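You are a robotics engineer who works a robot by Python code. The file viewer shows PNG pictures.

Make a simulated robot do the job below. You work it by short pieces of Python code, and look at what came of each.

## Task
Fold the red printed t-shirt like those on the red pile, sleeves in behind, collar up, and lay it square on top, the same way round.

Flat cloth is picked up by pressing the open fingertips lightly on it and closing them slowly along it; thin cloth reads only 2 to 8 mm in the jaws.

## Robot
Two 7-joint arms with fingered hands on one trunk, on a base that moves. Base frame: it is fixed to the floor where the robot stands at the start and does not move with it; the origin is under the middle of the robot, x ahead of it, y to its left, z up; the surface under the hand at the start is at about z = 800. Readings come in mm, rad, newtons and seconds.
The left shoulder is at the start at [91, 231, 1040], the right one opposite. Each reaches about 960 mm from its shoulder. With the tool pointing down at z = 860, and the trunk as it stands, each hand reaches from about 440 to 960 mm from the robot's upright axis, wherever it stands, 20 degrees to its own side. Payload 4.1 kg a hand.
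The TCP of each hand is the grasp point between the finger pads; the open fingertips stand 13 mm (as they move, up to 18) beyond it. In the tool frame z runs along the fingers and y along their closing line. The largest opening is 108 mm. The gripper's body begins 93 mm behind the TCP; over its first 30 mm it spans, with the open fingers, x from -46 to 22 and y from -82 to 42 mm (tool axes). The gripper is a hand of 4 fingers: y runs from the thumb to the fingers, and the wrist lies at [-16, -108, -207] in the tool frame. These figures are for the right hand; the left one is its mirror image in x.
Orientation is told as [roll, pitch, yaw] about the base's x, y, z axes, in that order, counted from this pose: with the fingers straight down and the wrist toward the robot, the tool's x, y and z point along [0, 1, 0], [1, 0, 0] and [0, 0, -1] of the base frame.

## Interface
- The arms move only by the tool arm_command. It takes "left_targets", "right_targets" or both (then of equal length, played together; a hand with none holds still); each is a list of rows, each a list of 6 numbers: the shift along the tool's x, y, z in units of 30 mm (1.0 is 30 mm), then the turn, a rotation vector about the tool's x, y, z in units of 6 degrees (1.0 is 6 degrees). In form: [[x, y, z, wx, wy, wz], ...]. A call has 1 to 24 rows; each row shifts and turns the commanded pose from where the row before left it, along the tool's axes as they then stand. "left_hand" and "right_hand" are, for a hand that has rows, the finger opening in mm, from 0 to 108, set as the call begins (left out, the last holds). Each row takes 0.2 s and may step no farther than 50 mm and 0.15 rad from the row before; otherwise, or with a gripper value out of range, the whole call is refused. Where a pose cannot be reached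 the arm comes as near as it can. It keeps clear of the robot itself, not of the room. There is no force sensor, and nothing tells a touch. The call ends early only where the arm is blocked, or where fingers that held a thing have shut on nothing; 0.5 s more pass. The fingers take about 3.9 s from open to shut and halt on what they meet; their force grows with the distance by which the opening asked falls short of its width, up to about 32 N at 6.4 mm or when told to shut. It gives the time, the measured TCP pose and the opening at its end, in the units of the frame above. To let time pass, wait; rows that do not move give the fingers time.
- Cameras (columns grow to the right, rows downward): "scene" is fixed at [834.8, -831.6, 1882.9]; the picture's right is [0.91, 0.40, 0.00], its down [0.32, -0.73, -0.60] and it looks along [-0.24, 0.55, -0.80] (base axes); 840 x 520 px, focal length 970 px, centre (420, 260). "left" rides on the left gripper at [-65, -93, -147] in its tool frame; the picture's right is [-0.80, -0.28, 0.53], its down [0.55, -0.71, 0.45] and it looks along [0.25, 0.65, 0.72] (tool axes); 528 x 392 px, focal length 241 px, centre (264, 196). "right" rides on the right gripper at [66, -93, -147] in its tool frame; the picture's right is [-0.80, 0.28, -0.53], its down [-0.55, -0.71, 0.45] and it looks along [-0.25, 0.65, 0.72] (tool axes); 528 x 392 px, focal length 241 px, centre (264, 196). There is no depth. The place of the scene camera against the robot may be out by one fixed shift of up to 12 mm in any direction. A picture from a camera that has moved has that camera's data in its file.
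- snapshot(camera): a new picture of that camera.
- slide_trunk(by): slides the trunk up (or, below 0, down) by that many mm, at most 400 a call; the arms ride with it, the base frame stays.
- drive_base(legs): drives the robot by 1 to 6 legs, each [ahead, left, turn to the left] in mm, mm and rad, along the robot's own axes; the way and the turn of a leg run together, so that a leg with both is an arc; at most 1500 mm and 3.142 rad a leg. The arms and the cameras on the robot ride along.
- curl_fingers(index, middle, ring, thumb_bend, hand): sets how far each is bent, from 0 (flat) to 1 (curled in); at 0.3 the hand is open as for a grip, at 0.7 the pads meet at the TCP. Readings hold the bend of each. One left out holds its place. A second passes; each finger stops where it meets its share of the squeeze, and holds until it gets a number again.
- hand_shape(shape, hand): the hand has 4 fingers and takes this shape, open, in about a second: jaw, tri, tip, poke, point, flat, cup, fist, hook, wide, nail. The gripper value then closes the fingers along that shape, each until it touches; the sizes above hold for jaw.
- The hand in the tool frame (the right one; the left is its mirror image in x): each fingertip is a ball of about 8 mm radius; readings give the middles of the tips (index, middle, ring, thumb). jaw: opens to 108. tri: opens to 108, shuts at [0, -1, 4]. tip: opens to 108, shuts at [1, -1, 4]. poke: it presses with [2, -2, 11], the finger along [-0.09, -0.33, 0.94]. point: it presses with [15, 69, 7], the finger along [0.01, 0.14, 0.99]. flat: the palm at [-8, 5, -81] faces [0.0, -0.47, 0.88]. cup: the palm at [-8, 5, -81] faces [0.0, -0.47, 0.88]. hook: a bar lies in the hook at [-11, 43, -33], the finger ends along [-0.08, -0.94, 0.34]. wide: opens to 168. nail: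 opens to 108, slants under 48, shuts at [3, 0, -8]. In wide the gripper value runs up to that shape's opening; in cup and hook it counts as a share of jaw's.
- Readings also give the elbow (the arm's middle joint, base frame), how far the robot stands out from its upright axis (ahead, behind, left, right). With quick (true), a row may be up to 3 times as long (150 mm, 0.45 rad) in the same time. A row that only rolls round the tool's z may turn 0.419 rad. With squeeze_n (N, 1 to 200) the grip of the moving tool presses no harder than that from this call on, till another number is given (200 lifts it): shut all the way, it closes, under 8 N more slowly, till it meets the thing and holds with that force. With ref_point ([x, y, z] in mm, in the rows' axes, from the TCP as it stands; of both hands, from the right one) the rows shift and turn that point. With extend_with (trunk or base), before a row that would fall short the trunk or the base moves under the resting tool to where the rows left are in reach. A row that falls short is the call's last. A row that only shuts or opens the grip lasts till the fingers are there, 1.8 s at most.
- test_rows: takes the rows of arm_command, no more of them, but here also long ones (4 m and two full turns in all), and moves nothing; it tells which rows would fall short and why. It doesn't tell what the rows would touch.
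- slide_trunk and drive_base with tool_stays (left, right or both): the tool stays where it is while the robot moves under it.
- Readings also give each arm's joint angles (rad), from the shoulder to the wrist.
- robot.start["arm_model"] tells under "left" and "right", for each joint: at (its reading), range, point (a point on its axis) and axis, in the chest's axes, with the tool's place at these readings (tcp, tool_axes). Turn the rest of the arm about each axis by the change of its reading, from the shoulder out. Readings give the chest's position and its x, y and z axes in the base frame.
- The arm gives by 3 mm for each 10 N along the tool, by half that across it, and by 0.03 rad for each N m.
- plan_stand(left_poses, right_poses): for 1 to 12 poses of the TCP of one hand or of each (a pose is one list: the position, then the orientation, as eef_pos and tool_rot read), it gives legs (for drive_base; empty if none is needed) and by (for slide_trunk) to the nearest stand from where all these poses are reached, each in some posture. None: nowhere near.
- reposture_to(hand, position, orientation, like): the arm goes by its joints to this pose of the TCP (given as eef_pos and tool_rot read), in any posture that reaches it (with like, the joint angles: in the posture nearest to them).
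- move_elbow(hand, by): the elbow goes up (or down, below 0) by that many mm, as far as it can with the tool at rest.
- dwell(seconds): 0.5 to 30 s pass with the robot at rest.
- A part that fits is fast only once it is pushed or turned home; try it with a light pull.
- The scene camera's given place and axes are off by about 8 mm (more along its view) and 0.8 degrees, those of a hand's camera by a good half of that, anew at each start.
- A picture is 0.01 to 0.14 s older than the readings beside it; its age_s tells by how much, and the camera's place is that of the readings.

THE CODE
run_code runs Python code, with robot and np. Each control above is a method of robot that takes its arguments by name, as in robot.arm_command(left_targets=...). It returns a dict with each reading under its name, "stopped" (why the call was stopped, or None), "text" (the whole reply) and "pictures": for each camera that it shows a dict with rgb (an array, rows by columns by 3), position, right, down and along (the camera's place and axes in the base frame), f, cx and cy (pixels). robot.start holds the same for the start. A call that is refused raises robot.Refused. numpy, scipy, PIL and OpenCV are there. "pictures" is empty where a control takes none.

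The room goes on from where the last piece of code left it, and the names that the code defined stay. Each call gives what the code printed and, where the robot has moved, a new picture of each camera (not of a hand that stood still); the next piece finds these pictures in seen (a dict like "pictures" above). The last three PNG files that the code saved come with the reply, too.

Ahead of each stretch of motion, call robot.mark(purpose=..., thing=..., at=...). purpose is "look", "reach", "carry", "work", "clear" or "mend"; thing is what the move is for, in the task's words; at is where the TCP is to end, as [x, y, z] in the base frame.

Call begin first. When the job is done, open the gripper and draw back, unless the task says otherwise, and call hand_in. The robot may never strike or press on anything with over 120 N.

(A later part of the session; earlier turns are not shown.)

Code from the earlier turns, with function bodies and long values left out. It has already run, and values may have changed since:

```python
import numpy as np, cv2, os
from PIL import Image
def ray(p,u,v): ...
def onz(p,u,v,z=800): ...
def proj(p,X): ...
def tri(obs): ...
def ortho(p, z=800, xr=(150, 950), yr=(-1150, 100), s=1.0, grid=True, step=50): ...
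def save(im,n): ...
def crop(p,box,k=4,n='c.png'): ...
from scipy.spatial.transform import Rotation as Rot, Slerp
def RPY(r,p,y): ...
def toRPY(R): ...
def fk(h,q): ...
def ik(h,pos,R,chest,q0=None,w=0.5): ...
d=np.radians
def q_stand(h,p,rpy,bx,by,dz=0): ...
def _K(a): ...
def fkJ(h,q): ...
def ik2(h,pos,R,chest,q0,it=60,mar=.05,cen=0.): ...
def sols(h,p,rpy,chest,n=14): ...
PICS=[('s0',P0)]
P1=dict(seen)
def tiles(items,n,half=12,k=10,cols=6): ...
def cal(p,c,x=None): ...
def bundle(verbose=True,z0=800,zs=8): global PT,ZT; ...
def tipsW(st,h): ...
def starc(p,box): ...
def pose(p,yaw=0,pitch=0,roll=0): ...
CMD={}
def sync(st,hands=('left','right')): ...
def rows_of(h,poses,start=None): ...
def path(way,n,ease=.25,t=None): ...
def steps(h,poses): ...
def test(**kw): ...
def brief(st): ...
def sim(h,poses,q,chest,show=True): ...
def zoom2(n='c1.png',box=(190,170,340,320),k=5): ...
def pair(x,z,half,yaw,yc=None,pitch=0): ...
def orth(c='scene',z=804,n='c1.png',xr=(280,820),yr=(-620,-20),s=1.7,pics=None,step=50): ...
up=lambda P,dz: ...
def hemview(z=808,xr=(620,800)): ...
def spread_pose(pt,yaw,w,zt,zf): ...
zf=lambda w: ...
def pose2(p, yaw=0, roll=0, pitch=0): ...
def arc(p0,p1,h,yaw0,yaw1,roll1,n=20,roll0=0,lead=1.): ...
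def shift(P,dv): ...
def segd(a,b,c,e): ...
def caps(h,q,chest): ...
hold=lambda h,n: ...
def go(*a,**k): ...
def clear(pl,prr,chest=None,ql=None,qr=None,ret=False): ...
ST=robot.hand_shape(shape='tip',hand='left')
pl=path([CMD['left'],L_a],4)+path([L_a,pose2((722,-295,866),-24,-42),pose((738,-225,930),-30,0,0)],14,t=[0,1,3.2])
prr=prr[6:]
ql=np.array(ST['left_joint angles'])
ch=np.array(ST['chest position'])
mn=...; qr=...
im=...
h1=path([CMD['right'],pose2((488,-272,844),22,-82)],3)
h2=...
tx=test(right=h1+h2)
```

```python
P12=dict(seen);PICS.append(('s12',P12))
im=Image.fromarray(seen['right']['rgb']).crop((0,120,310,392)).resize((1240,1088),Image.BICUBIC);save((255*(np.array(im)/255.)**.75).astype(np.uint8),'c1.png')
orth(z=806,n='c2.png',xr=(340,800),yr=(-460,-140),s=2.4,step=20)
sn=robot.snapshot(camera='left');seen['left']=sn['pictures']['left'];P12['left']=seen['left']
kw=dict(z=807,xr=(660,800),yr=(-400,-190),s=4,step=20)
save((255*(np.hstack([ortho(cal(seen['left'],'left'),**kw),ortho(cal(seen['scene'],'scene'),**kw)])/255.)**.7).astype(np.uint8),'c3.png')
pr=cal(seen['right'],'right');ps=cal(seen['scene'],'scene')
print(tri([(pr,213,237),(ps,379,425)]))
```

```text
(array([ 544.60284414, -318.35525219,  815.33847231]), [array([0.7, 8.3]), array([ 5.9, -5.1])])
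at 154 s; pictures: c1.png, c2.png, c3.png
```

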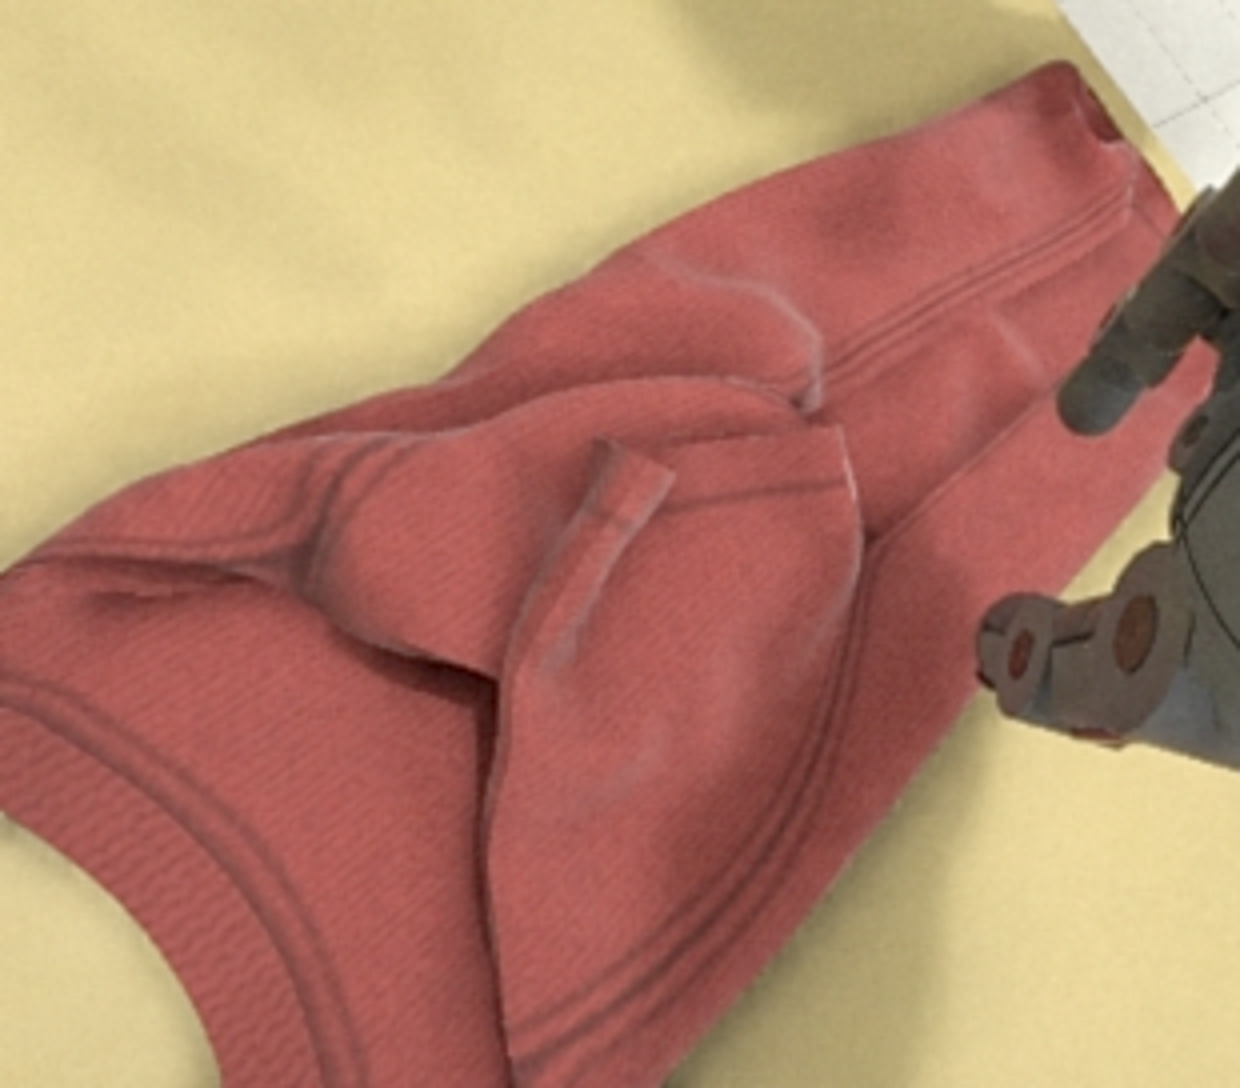

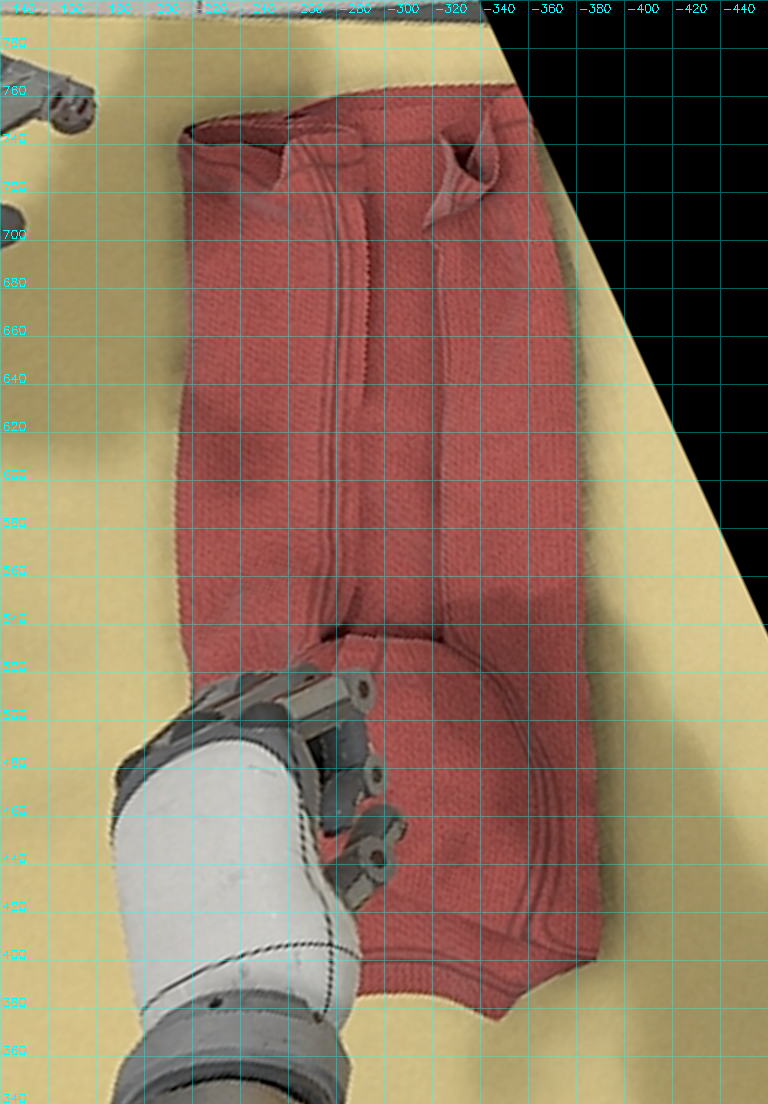

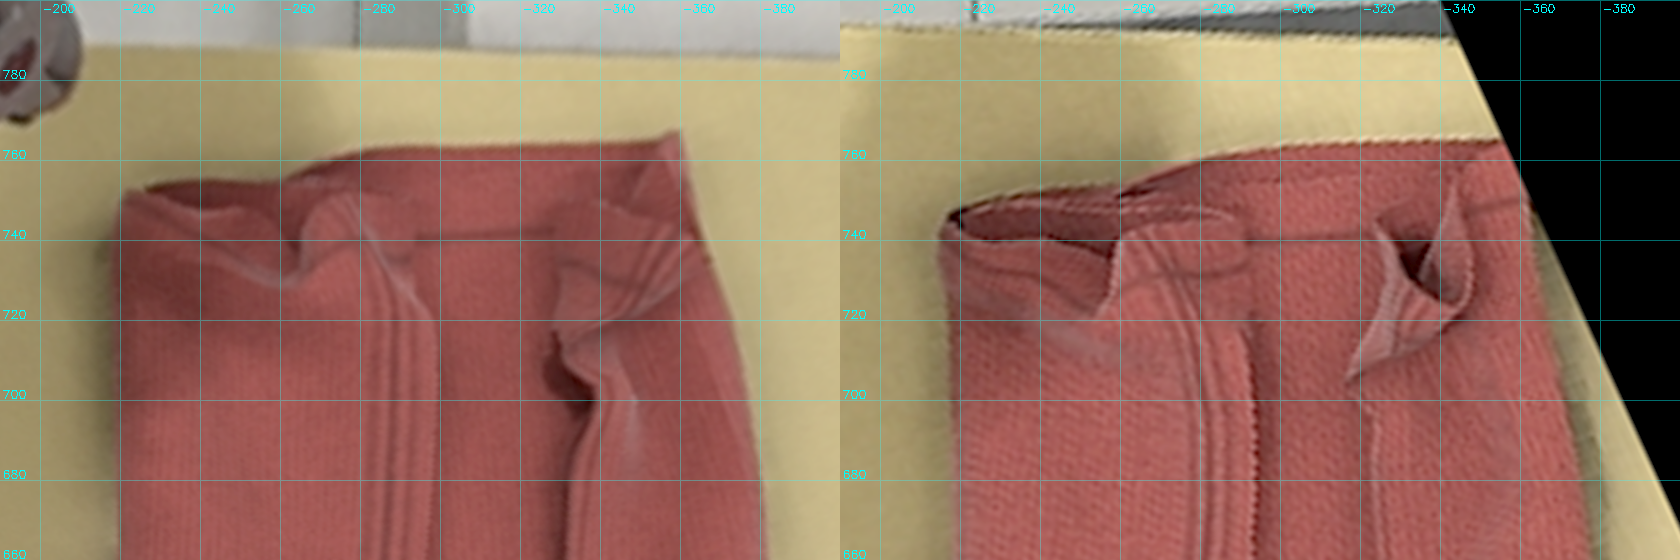

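```python
def pose3(p,yaw=0,pitch=0,turn=0): # yaw, then pitch about base y, then a turn about base z
    return (np.array(p,float),Rot.from_euler('z',d(turn)).as_matrix()@Rot.from_euler('y',d(pitch)).as_matrix()@RPY(0,0,d(yaw)))
def two(x,z,yl,yr,yaw,pitch,dxr=0): return pose3((x,yl,z),-yaw,pitch),pose3((x+dxr,yr,z),yaw,pitch)
BK=130
for YAW in (32,38):
    W=[two(736,880,-238,-345,YAW,0,8),two(736,813,-238,-345,YAW,5,8),two(715,870,-238,-345,YAW,-8,8),two(640,925,-242,-349,YAW,-25,4),
       two(470+BK,895,-246,-353,YAW,-45),two(440+BK,850,-248,-355,YAW,-60),two(480+BK,920,-248,-355,YAW,-30),two(572+BK,880,-240,-358,YAW,5),two(572+BK,815,-240,-358,YAW,8),
       two(550+BK,950,-240,-358,YAW,0),two(525+BK,1075,-240,-358,YAW,-10),two(440+BK,965,-240,-358,YAW,-28),two(345+BK,885,-240,-358,YAW,-45),two(290+BK,900,-240,-358,YAW,-45)]
    pl=[w[0] for w in W];prr=[w[1] for w in W]
    print(YAW);clear(pl,prr);sim('left',pl,ST['left_joint angles'],ST['chest position']);sim('right',prr,ST['right_joint angles'],ST['chest position'])
    print(test(left=pl[:10],right=prr[:10]))
```

```text
32
31:fing/fing 31:fing/fing 31:fing/fing 31:fing/fing 31:fing/fing 31:fing/fing 31:fing/fing 42:fing/fing 42:fing/fing 42:fing/fing 42:fing/fing 42:fing/fing 42:fing/fing! 46:fing/fing! | lowest (764, 'Rwrist') | pile (-28, 'Rfore') | elbows z (1194, 1105) (1208, 1218)
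left 0.20j3 0.23j7 0.09j3 0.49j3 0.37j4 0.42j4 0.40j4 1.03j6 1.02j6 0.93j6 0.84j4 0.26j4 0.05j4 X33 [ 0.27 -0.35 -0.61  2.46 -0.55 -1.51 -0.4 ]
right 1.03j2 0.95j2 1.02j4 0.55j4 0.38j4 0.43j4 0.41j4 0.89j6 0.93j6 0.86j6 0.82j6 0.28j4 0.05j4 X26 [ 0.26 -0.35 -0.63  2.46 -0.55 -1.5  -0.38]
left hand would fall short: row 8 (row 8: joint 3 at its end (1 is at the shoulder); short by 29.0 mm and 0.175 rad; another posture of the arm reaches the last pose; with extend_with the robot looks for a place from which the rows are in reach)
left fingertips at the last pose, as now bent (base frame): [[703.0, -254.0, 944.0], [684.0, -232.0, 1000.0], [691.0, -215.0, 1009.0], [663.0, -227.0, 946.0]]
right fingertips at the last pose, as now bent (base frame): [[702.0, -344.0, 946.0], [682.0, -368.0, 1001.0], [688.0, -385.0, 1010.0], [659.0, -374.0, 947.0]]
38
27:fing/fing 27:fing/fing 27:fing/fing 26:fing/fing 26:fing/fing 26:fing/fing 26:fing/fing 37:fing/fing 37:fing/fing 37:fing/fing 37:fing/fing 37:fing/fing 37:fing/fing! 43:fing/fing! | lowest (770, 'Rwrist') | pile (-27, 'Rfore') | elbows z (1179, 1102) (1221, 1231)
left 0.32j3 0.35j7 0.28j3 0.34j3 0.38j4 0.41j4 0.41j4 1.08j6 1.05j6 0.96j6 0.87j4 0.27j4 X3 X50 [ 2.03  0.95 -2.52  2.46 -0.52 -1.22  2.13]
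right 1.02j2 0.94j2 1.04j4 0.56j4 0.38j4 0.42j4 0.41j4 0.93j6 0.95j6 0.88j6 0.84j6 0.29j4 0.05j4 X31 [ 0.31 -0.35 -0.6   2.46 -0.48 -1.57 -0.47]
every row is in reach
left fingertips at the last pose, as now bent (base frame): [[701.0, -257.0, 944.0], [685.0, -232.0, 999.0], [694.0, -216.0, 1008.0], [665.0, -225.0, 946.0]]
right fingertips at the last pose, as now bent (base frame): [[701.0, -342.0, 946.0], [683.0, -367.0, 1001.0], [691.0, -384.0, 1010.0], [660.0, -376.0, 947.0]]
at 154 s; pictures: scene
```

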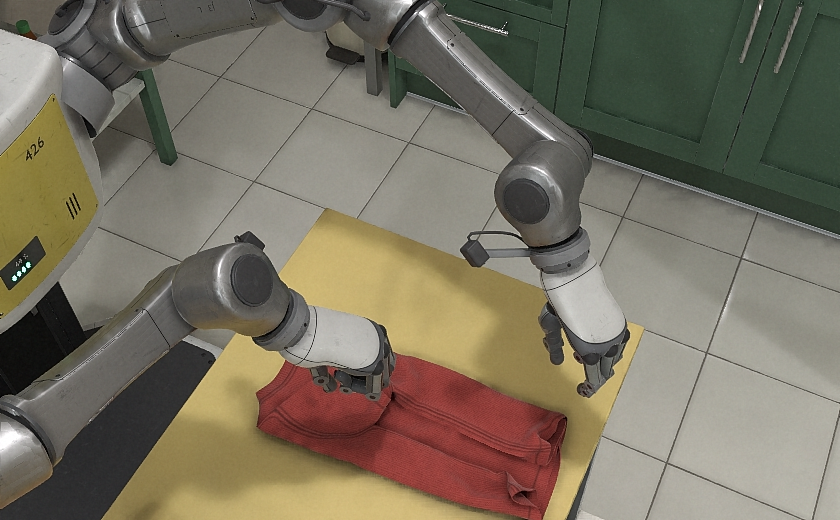

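```python
HL=pose((736.5,-243,811.5),-30,4.5);HR=pose((747,-344,811.5),30,4.5)
tp=up(HL,88)
q,e,el=ik2('left',*tp,np.array(ST['chest position']),np.array([1.6,.6,-1.5,1.1,1.3,-.9,.8]),cen=.2);print(q.round(2),e,el)
robot.mark(purpose="reach",thing="hem of the red printed t-shirt",at=tp[0].round().tolist())
ST=robot.reposture_to(hand='left',position=tp[0].tolist(),orientation=toRPY(tp[1]).tolist(),like=q.tolist());sync(ST,('left',));brief(ST)
pl=path([CMD['left'],up(HL,40)],12);prr=path([CMD['right'],pose((660,-362,905),28,2),up(HR,40)],12)
clear(pl[1::2],prr[1::2]);tx=test(left=pl,right=prr);print(tx)
if tx.startswith('every') and not ST['stopped']: go(pl,prr,rw=32)
```

```text
[ 1.62  0.64 -1.35  1.2   1.5  -1.05  0.42] 0.007007280136108915 [ 383.60214303   13.01360883 1091.93933985]
t 157.1 stopped None trunk [-75.0, -307.2, 1013.8]
left [ 736.3 -243.2  898.9] err [0. 0. 0.] rpy [ -0.1   4.3 -30. ] w 33.5 tipz [884.5 942.1 950.8 889. ] q [ 1.6   0.65 -1.3   1.23  1.46 -1.08  0.44]
right [ 520.7 -340.2  924.3] err [ 0.7 -0.2 -0.7] rpy [-0.1  0.2 24.1] w 36.4 tipz [912.3 968.  975.8 913.6] q [ 1.8   0.98 -1.54  2.18  1.18 -1.08  1.34]
64:cam/fing 49:cam/fing 53:cam/hand 47:wrist/cam 27:cam/cam 20:cam/cam | lowest (918, 'Lhand') | pile (127, 'Relb') | elbows z (1077, 1164) (1047, 1073)
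every row is in reach
left fingertips at the last pose, as now bent (base frame): [[757.0, -255.0, 847.0], [741.0, -235.0, 904.0], [748.0, -219.0, 913.0], [716.0, -229.0, 851.0]]
right fingertips at the last pose, as now bent (base frame): [[770.0, -331.0, 846.0], [752.0, -352.0, 903.0], [758.0, -369.0, 912.0], [725.0, -359.0, 851.0]]
t 160.5 stopped None trunk [-74.3, -307.0, 1014.2]
left [ 736.7 -242.6  852.4] err [0.2 0.4 0.9] rpy [  0.1   4.8 -29.9] w 33.5 tipz [837.8 895.7 904.4 842.8] q [ 1.54  0.63 -1.32  1.25  1.4  -1.04  0.46]
right [ 747.7 -343.6  851.9] err [0.7 0.4 0.4] rpy [ 0.1  4.3 30.1] w 33.8 tipz [838.6 895.8 903.7 843.1] q [ 1.66  0.57 -1.52  1.15  1.56 -0.91  0.45]
at 161 s; pictures: scene, right, left
```

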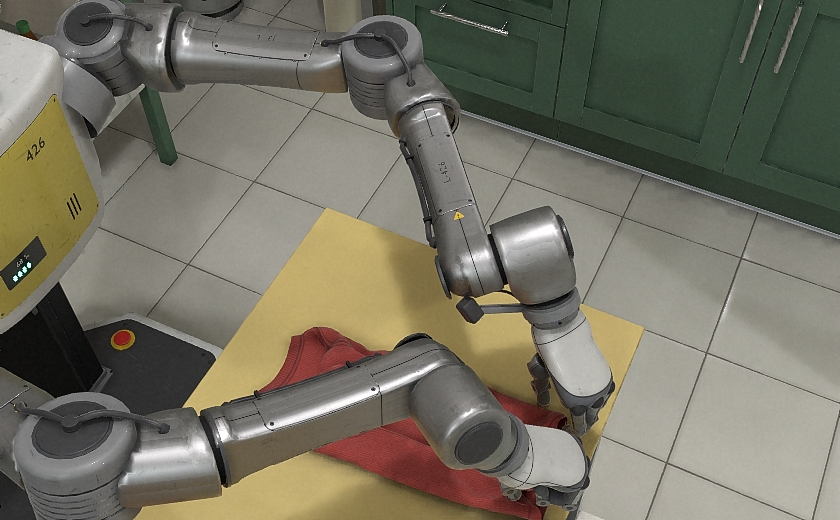

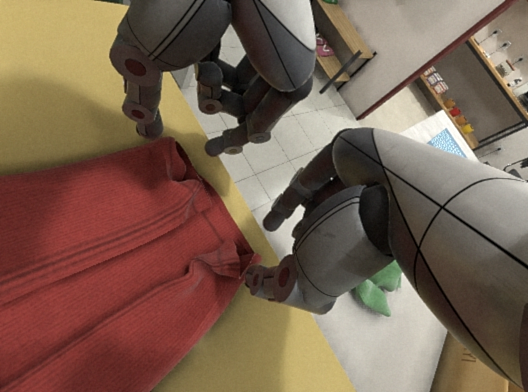

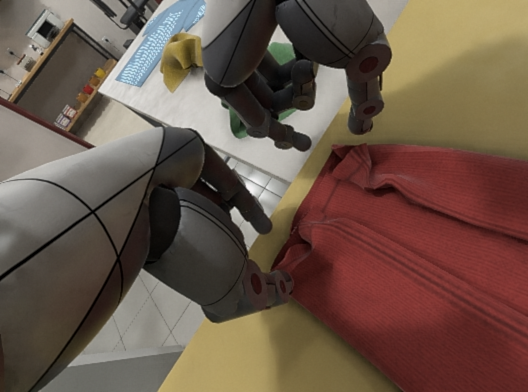

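```python
def landing(targets,z=806,xr=(660,800),yr=(-400,-190),s=4,n='c3.png',cams=('left','right')):
    out=[]
    for c in cams:
        im=ortho(cal(seen[c],c),z=z,xr=xr,yr=yr,s=s,step=20);im=(255*(im/255.)**.7).astype(np.uint8)
        for h,(p,R) in targets.items():
            for X in p+np.array(ST[h+'_fingertips'])@R.T:
                if X[2]<p[2]+20: cv2.circle(im,(int((yr[1]-X[1])*s),int((xr[1]-X[0])*s)),int(8*s),(0,255,0),1)
        out.append(im)
    save(np.hstack(out),n)
landing({'left':HL,'right':HR})
```

```text
at 161 s; pictures: c3.png
```

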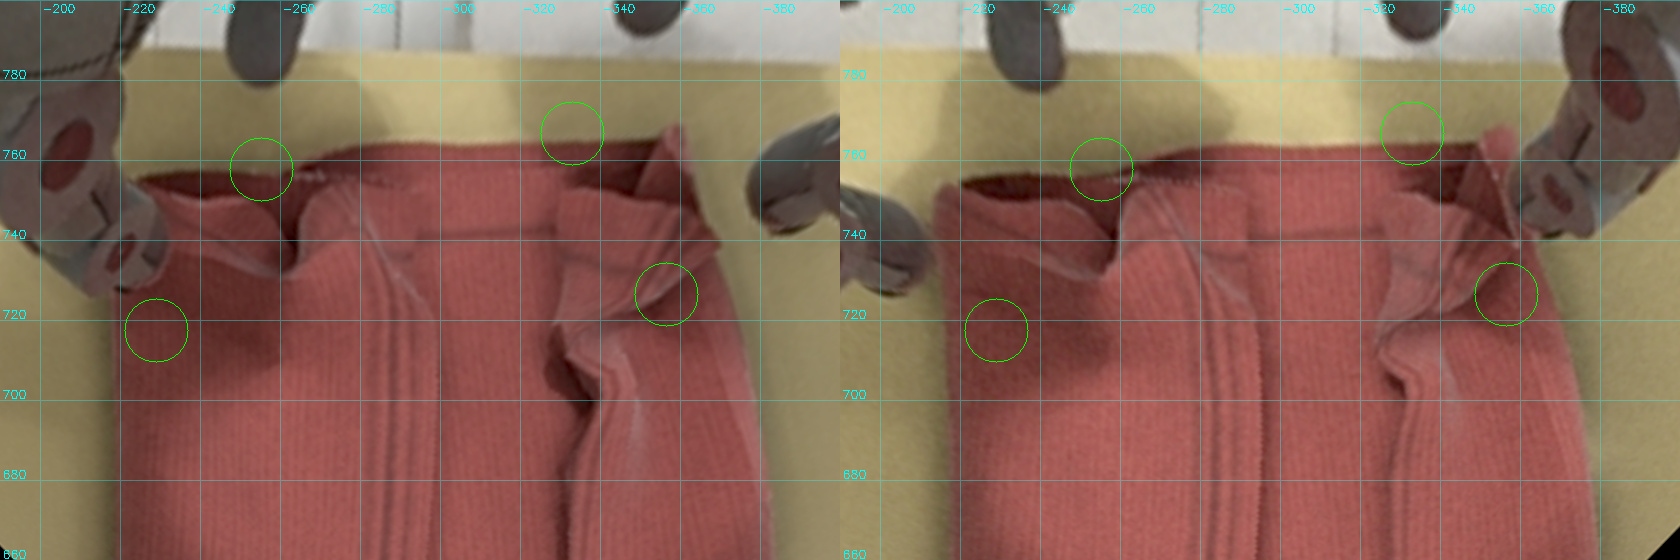

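```python
HL=pose((735,-243,811.3),-30,4.5);HR=pose((744,-344,811.3),30,4.5)
HL1=(HL[0]+[-5,3,0],HL[1]);HR1=(HR[0]+[-5,-3,0],HR[1])
robot.mark(purpose="reach",thing="hem of the red printed t-shirt",at=HR[0].round().tolist())
go(path([CMD['left'],HL],5),path([CMD['right'],HR],5))
robot.mark(purpose="work",thing="fold the hem of the red printed t-shirt up to the shoulders",at=[644,-349,925])
go(path([HL,HL1],5,ease=0)+[HL1]*3,path([HR,HR1],5,ease=0)+[HR1]*3,0,0);print(ST['left_fingertips'],ST['right_fingertips'])
W=[two(722,850,-240,-347,30,-4,9),two(690,895,-241,-348,30,-14,8),two(640,925,-243,-350,30,-25,7)]
pl=path([HL1]+[w[0] for w in W],12);prr=path([HR1]+[w[1] for w in W],12)
clear(pl[1::2],prr[1::2]);go(pl,prr)
```

```text
t 162.0 stopped None trunk [-75.4, -307.0, 1014.1]
left [ 734.8 -243.4  815. ] err [-0.2 -0.4  3.7] rpy [  0.1   4.5 -29.9] w 33.8 tipz [800.5 858.3 867.  805.2] q [ 1.48  0.62 -1.33  1.26  1.35 -0.99  0.48]
right [ 745.1 -343.8  814.7] err [1.1 0.2 3.4] rpy [ 0.1  4.  30.1] w 33.1 tipz [801.5 858.6 866.5 805.4] q [ 1.62  0.57 -1.57  1.18  1.53 -0.84  0.49]
t 164.2 stopped None trunk [-75.4, -306.9, 1013.9]
left [ 729.2 -240.3  815.1] err [-0.8 -0.3  3.8] rpy [  0.1   4.7 -29.9] w 0.0 tipz [800.7 858.9 867.9 805.1] q [ 1.48  0.64 -1.33  1.29  1.34 -1.    0.5 ]
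right [ 739.4 -346.9  813.3] err [0.4 0.1 2. ] rpy [ 0.1  4.3 30.1] w 8.6 tipz [803.6 868.5 876.6 804.9] q [ 1.62  0.59 -1.57  1.21  1.51 -0.84  0.52]
[[-0.8, 7.2, 5.8], [9.1, -3.4, -51.7], [27.7, -7.6, -60.3], [-0.3, -9.6, 2.8]] [[2.4, 7.3, 1.2], [-9.3, -3.6, -63.1], [-27.9, -4.6, -71.2], [1.6, -8.2, 1.0]]
29:fing/fing 33:fing/fing 33:fing/fing 33:fing/fing 33:fing/fing 33:fing/fing | lowest (893, 'Lhand') | pile (129, 'Relb') | elbows z (1035, 1076) (1039, 1082)
t 168.1 stopped None trunk [-75.3, -307.0, 1014.1]
left [ 639.6 -243.3  926.4] err [-0.4 -0.3  1.4] rpy [ 13.3 -21.3 -32.5] w 0.0 tipz [916.3 976.  986.4 913.7] q [ 1.41  0.94 -1.29  2.02  0.59 -1.04  1.08]
right [ 646.9 -349.4  925.8] err [-0.1  0.6  0.8] rpy [-13.2 -21.6  32.6] w 8.3 tipz [917.6 975.6 986.5 913.5] q [ 1.59  0.93 -1.53  1.97  0.57 -0.94  1.26]
at 168 s; pictures: scene, right, left
```

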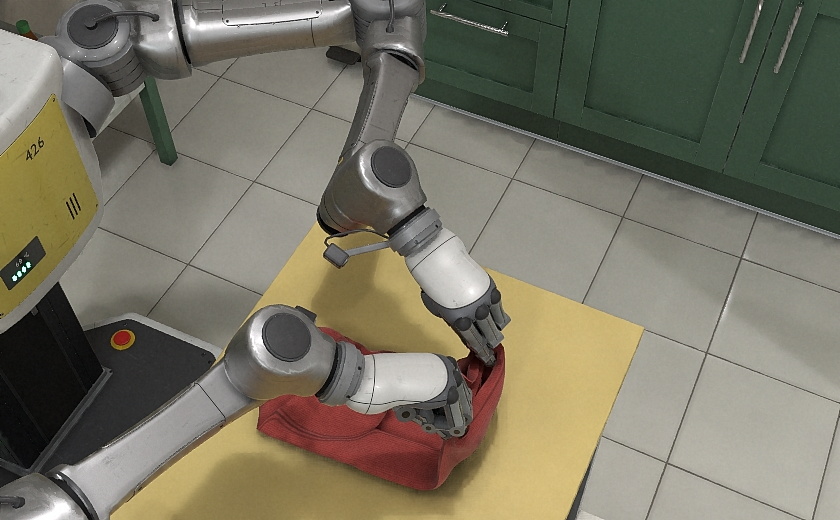

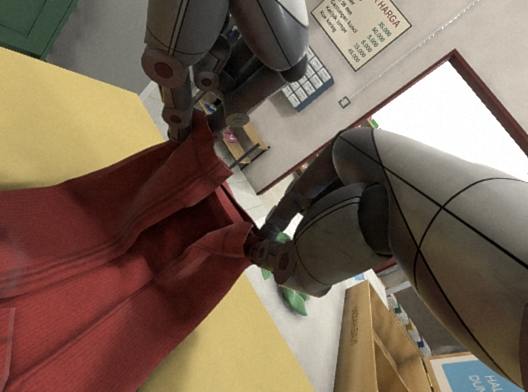

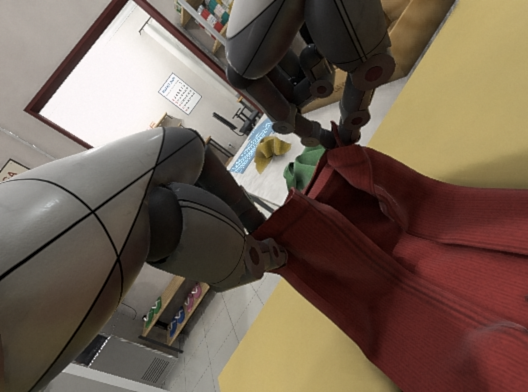

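```python
zoom2('c2.png',box=(110,90,310,310),k=4);crop(seen['scene'],(380,310,540,510),5,'c1.png')
```

```text
at 168 s; pictures: c2.png, c1.png
```

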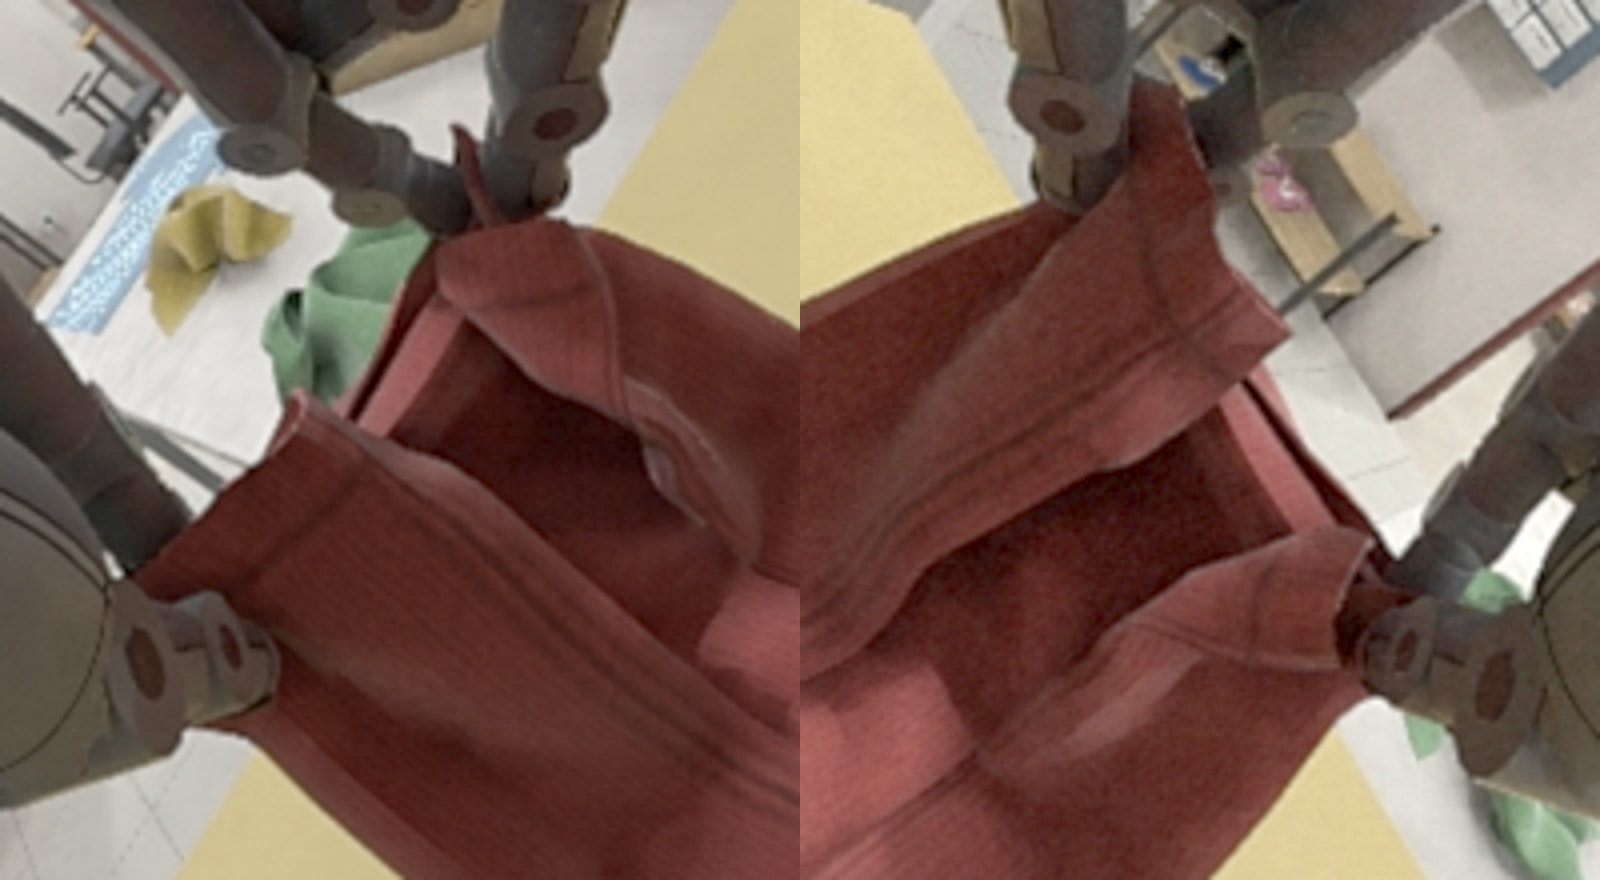

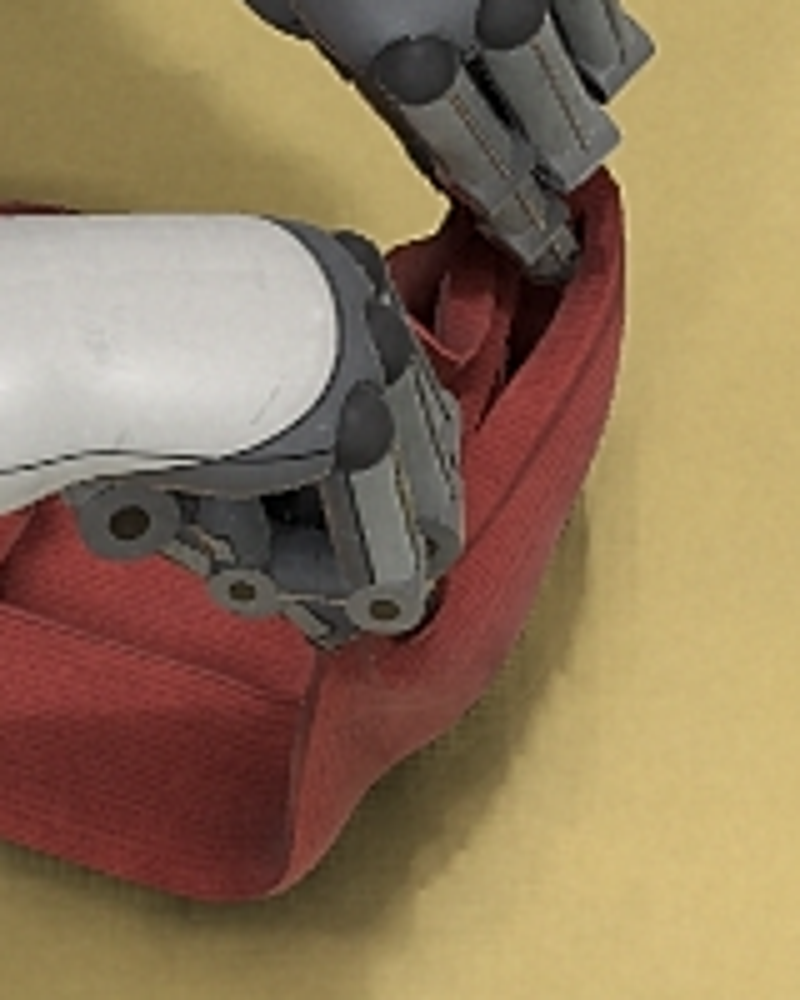

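```python
ps=cal(P1['scene'],'scene');print('shelf leg',onz(ps,168,163,0).round(),[onz(ps,u,v,120).round() for u,v in((143,90),(50,185))])
robot.mark(purpose="work",thing="fold the hem of the red printed t-shirt up to the shoulders",at=[445,-355,862])
ST=robot.drive_base(legs=[[-150,0,0]]);print(ST['robot x, y, heading'],ST['stopped']);sync(ST);brief(ST)
W=[two(462,900,-247,-354,30,-38,4),two(440,862,-250,-357,30,-50,3)]
pl=path([CMD['left']]+[w[0] for w in W],8);prr=path([CMD['right']]+[w[1] for w in W],8)
clear(pl[1::2],prr[1::2]);tx=test(left=pl,right=prr);print(tx)
if tx.startswith('every') and not ST['stopped']: go(pl,prr);print(ST['left_elbow'],ST['right_elbow'])
```

```text
shelf leg [-532.  511.    0.] [array([-654.,  623.,  120.]), array([-668.,  245.,  120.])]
[-234.2, -309.7, 0.0] None
t 170.2 stopped None trunk [-226.6, -307.1, 1014.1]
left [ 488.3 -243.4  925.9] err [0. 0. 0.] rpy [ 13.3 -21.3 -32.5] w 0.0 tipz [915.8 975.5 985.9 913.2] q [ 1.41  0.94 -1.29  2.01  0.59 -1.04  1.08]
right [ 495.6 -349.5  925.3] err [0. 0. 0.] rpy [-13.2 -21.6  32.6] w 6.1 tipz [917.1 975.1 986.  913.5] q [ 1.59  0.93 -1.54  1.97  0.57 -0.93  1.26]
32:fing/fing 32:fing/fing 33:fing/fing 32:fing/fing | lowest (808, 'Lwrist') | pile (84, 'Rfore') | elbows z (1026, 1077) (917, 962)
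every row is in reach
left fingertips at the last pose, as now bent (base frame): [[450.0, -256.0, 865.0], [393.0, -240.0, 904.0], [391.0, -224.0, 915.0], [439.0, -249.0, 856.0]]
right fingertips at the last pose, as now bent (base frame): [[448.0, -352.0, 864.0], [396.0, -367.0, 903.0], [395.0, -384.0, 915.0], [439.0, -360.0, 856.0]]
t 173.0 stopped None trunk [-227.4, -307.2, 1014.1]
left [ 440.7 -249.8  862.9] err [0.7 0.2 0.9] rpy [ 30.9 -41.6 -41.8] w 0.0 tipz [858.2 896.5 907.1 851.8] q [ 1.07  0.87 -1.36  2.12 -0.32 -1.16  1.28]
right [ 443.4 -357.9  861.4] err [ 0.4 -0.9 -0.6] rpy [-30.9 -41.5  42.1] w 5.8 tipz [855.5 895.2 906.9 848.1] q [ 1.25  0.9  -1.57  2.1  -0.32 -1.18  1.48]
[157.0, 147.0, 927.0] [176.0, -754.0, 983.0]
at 173 s; pictures: scene, right, left
```

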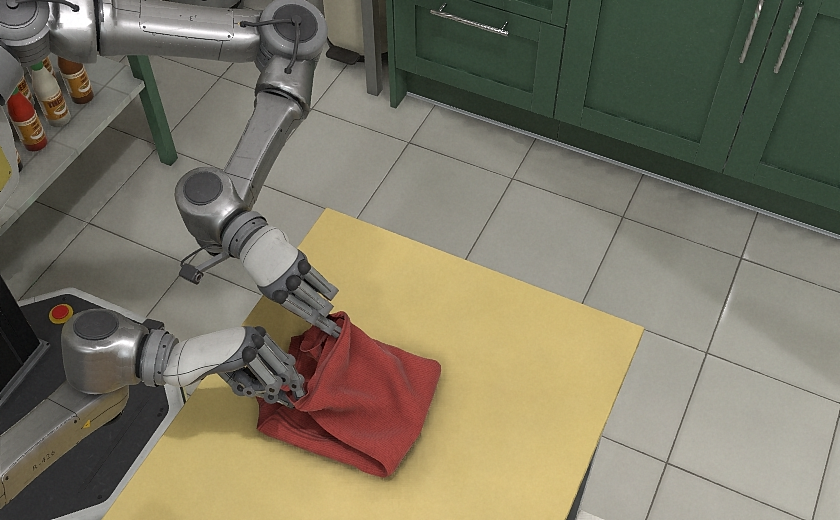

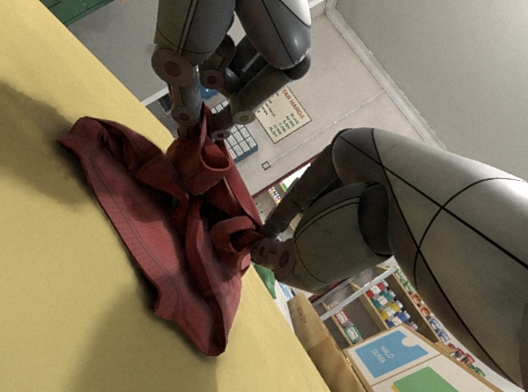

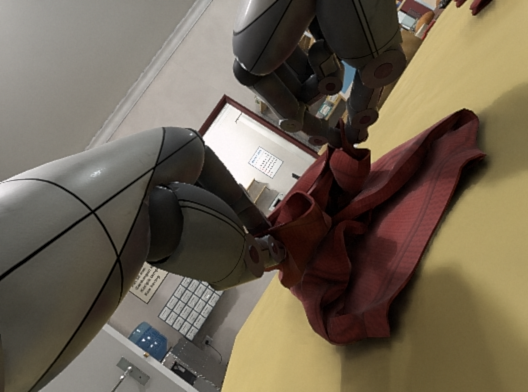

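```python
ps=cal(seen['scene'],'scene')
for z in (150,200,250,300): print(z,[onz(ps,u,v,z).round()[:2] for u,v in((144,83),(70,152),(0,218))])
orth(z=808,xr=(340,640),yr=(-440,-160),s=3.4,step=20)
crop(seen['scene'],(240,290,460,490),5,'c2.png');zoom2('c3.png',box=(50,90,290,370),k=3)
```

```text
150 [array([-642.,  622.]), array([-666.,  337.]), array([-684.,   95.])]
200 [array([-600.,  580.]), array([-623.,  303.]), array([-641.,   68.])]
250 [array([-558.,  539.]), array([-580.,  270.]), array([-597.,   42.])]
300 [array([-515.,  497.]), array([-537.,  237.]), array([-554.,   16.])]
at 173 s; pictures: c1.png, c2.png, c3.png
```

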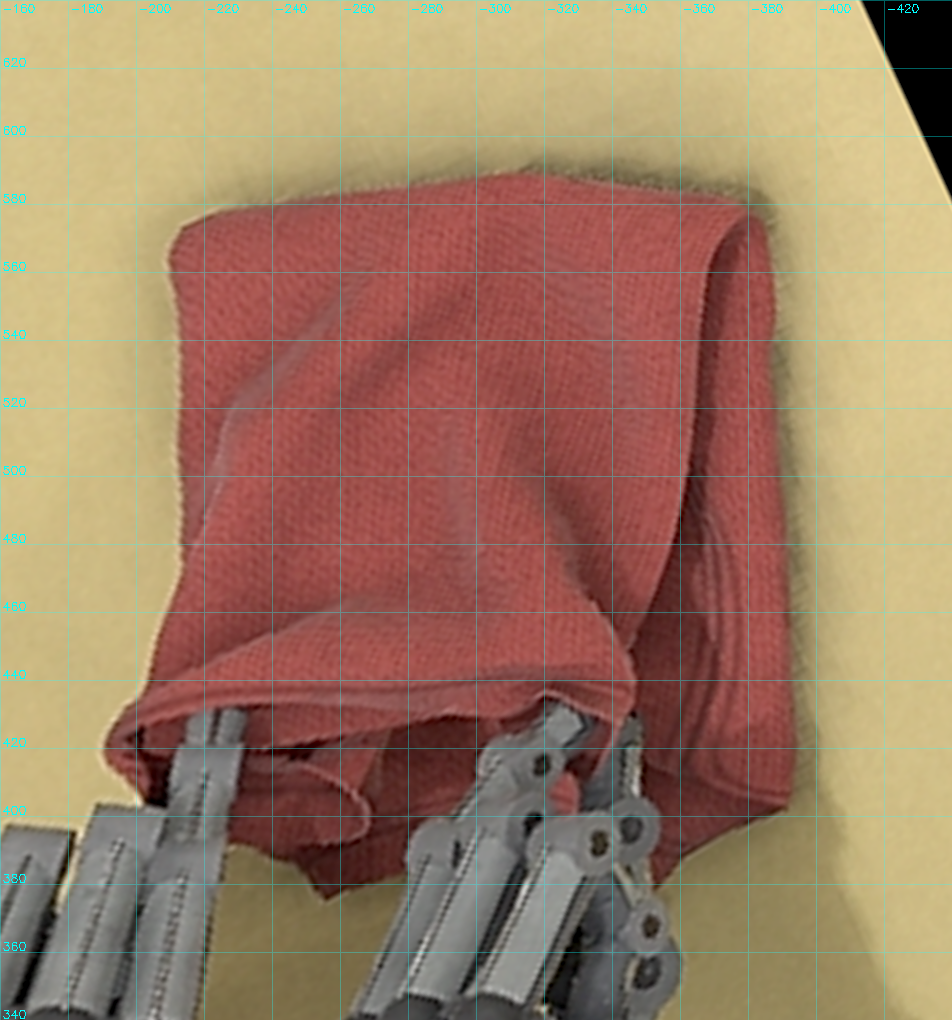

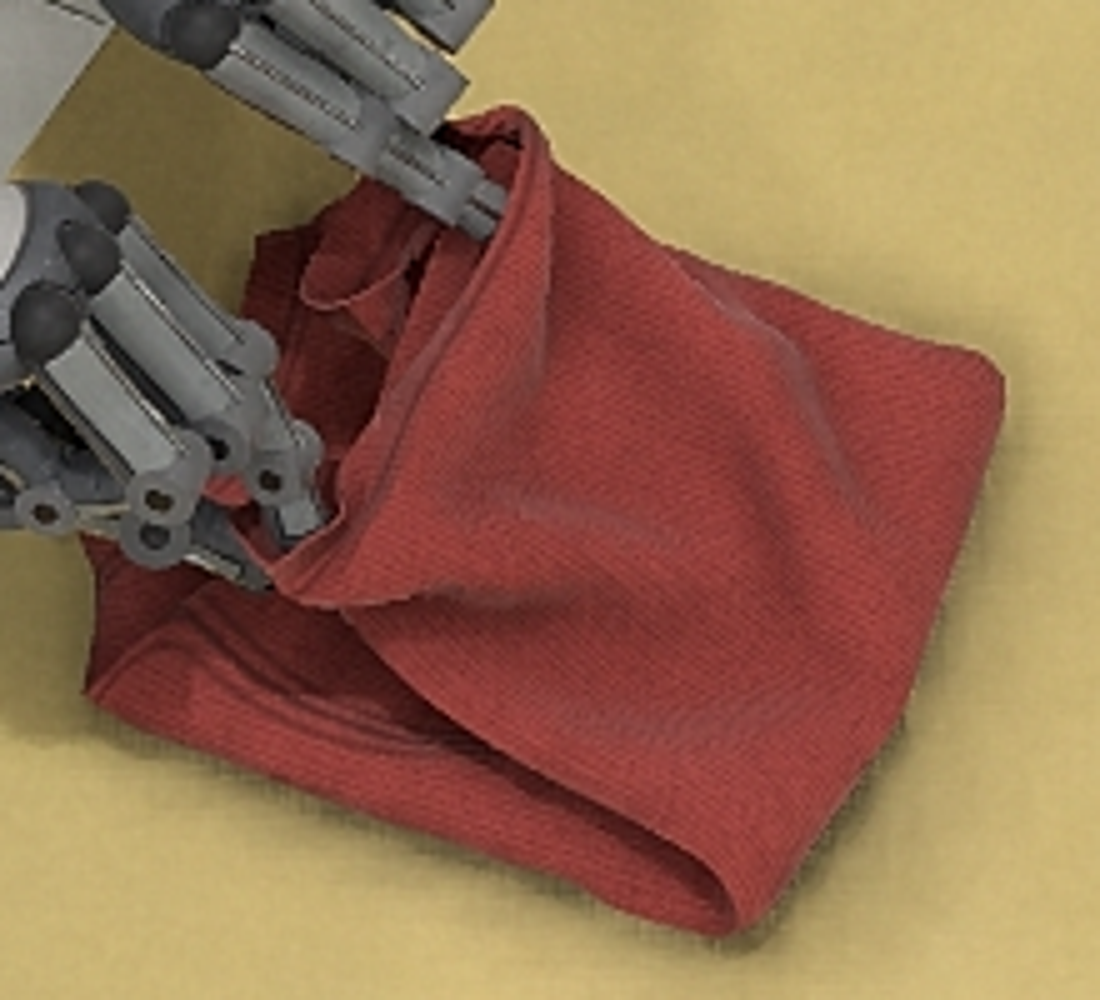

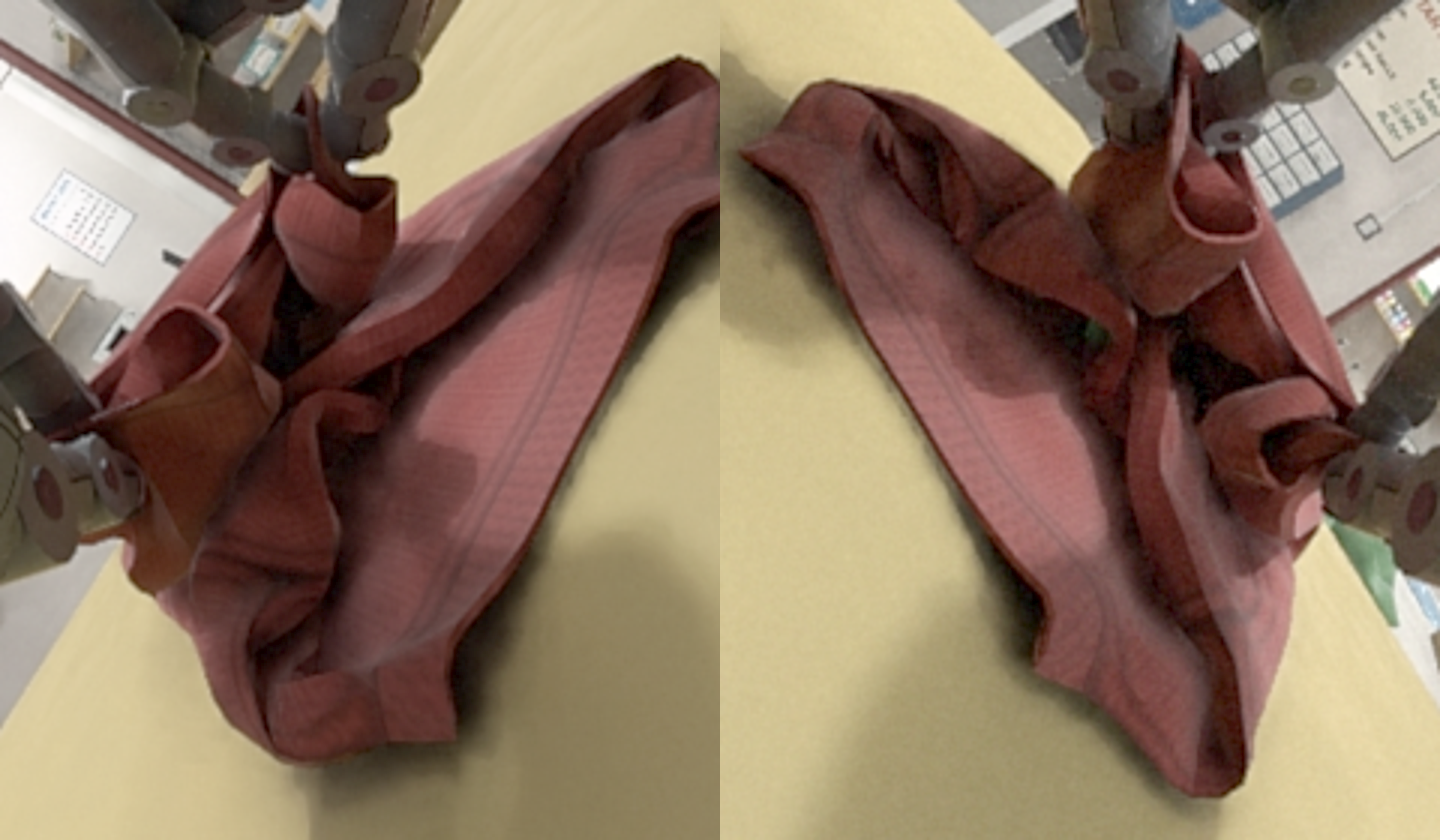

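```python
w1=two(416,838,-253,-362,30,-54,0)
pl=path([CMD['left'],w1[0]],5);prr=path([CMD['right'],w1[1]],5)
w2=two(408,842,-253,-362,30,-54);W=[two(388,852,-250,-365,30,-50),two(392,900,-245,-365,30,-30),two(470,925,-238,-365,30,-10),two(560,915,-236,-364,30,4)]
ql_=path([w1[0],w2[0]],4)+path([w2[0]]+[w[0] for w in W],18,t=[0,1.2,3,5.2,7.4],ease=.15);qr_=path([w1[1],w2[1]],4)+path([w2[1]]+[w[1] for w in W],18,t=[0,1.2,3,5.2,7.4],ease=.15)
clear((pl+ql_)[::2],(prr+qr_)[::2]);tx=test(left=pl[-1:]+ql_,right=prr[-1:]+qr_);print(tx,steps('left',pl+ql_))
if tx.startswith('every'):
    robot.mark(purpose="work",thing="fold the hem of the red printed t-shirt up to the shoulders",at=[416,-362,838])
    go(pl,prr,show=False)
    robot.mark(purpose="clear",thing="hem of the red printed t-shirt",at=[560,-364,915])
    go(ql_,qr_,34,34)
```

```text
33:fing/fing 34:fing/fing 34:fing/fing 34:fing/fing 34:fing/fing 37:fing/fing 41:fing/fing 43:fing/fing 46:fing/fing 50:fing/fing 52:fing/fing 53:fing/fing 54:fing/fing 53:fing/fing | lowest (769, 'Lwrist') | pile (84, 'Rfore') | elbows z (916, 970) (1060, 1081)
every row is in reach
left fingertips at the last pose, as now bent (base frame): [[569.0, -243.0, 909.0], [566.0, -226.0, 978.0], [574.0, -210.0, 986.0], [557.0, -236.0, 914.0]]
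right fingertips at the last pose, as now bent (base frame): [[565.0, -359.0, 912.0], [566.0, -374.0, 978.0], [575.0, -391.0, 985.0], [554.0, -366.0, 914.0]] (np.float64(21.8), np.float64(0.091))
t 183.3 stopped None trunk [-226.1, -307.2, 1014.6]
left [ 559.9 -236.1  916.3] err [-0.1 -0.1  1.3] rpy [ -2.    3.7 -30.3] w 35.3 tipz [902.9 958.2 967.9 907.2] q [ 1.55  0.72 -1.19  1.37  1.42 -1.15  0.49]
right [ 559.5 -364.1  914.9] err [-0.5 -0.1 -0.1] rpy [ 2.2  3.4 30. ] w 34.6 tipz [901.2 958.  966.2 904.8] q [ 1.69  0.74 -1.44  1.37  1.55 -0.99  0.54]
at 183 s; pictures: scene, right, left
```

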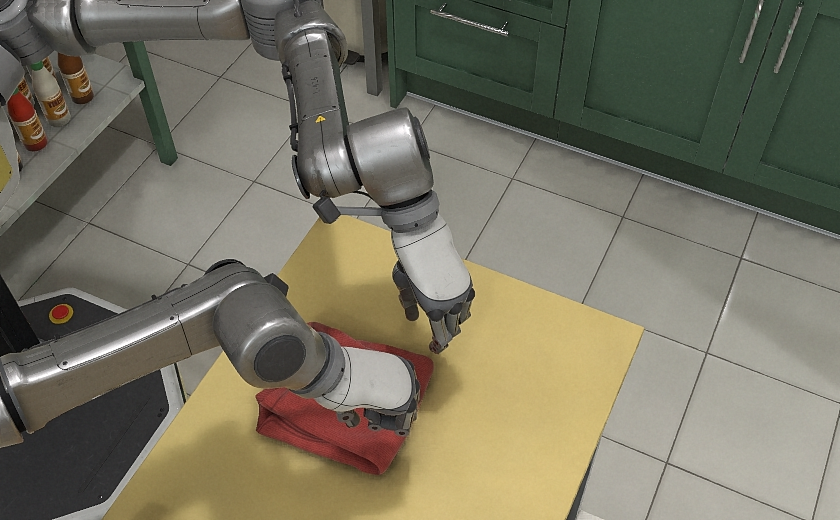

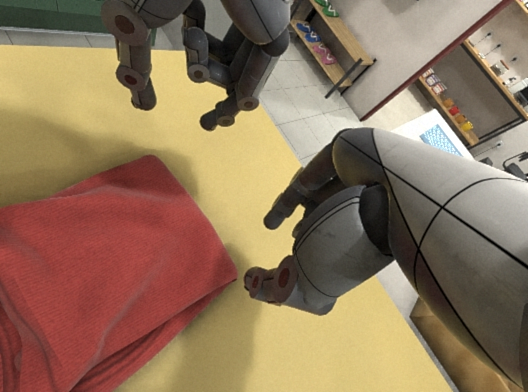

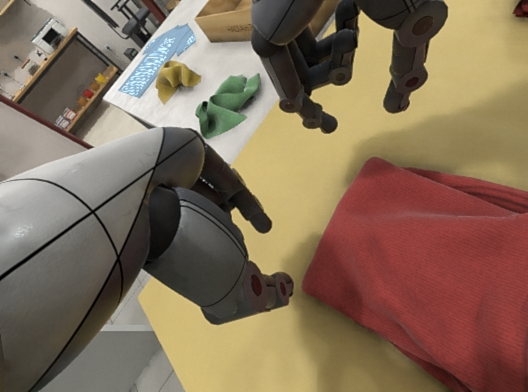

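```python
P13=dict(seen);PICS.append(('s13',P13))
kw=dict(z=815,xr=(360,620),yr=(-420,-190),s=3,step=20)
save((255*(np.hstack([ortho(cal(seen[c],c),**kw) for c in ('left','right')])/255.)**.75).astype(np.uint8),'c1.png')
crop(seen['scene'],(240,300,460,490),5,'c2.png');orth(z=808,n='c3.png',xr=(340,640),yr=(-440,-160),s=3,step=20)
pl_,pr_,ps=[cal(seen[c],c) for c in ('left','right','scene')]
print('fold L',tri([(pl_,303,287),(pr_,152,154)]),'fold R',tri([(pl_,373,157),(pr_,237,276)]))
```

```text
fold L (array([ 558.56907079, -221.16896461,  829.41168327]), [array([0.3, 0.2]), array([ 0.3, -0.1])]) fold R (array([ 569.13223839, -380.43912318,  824.86253429]), [array([-0.1, -0.1]), array([-0.1,  0.1])])
at 183 s; pictures: c1.png, c2.png, c3.png
```

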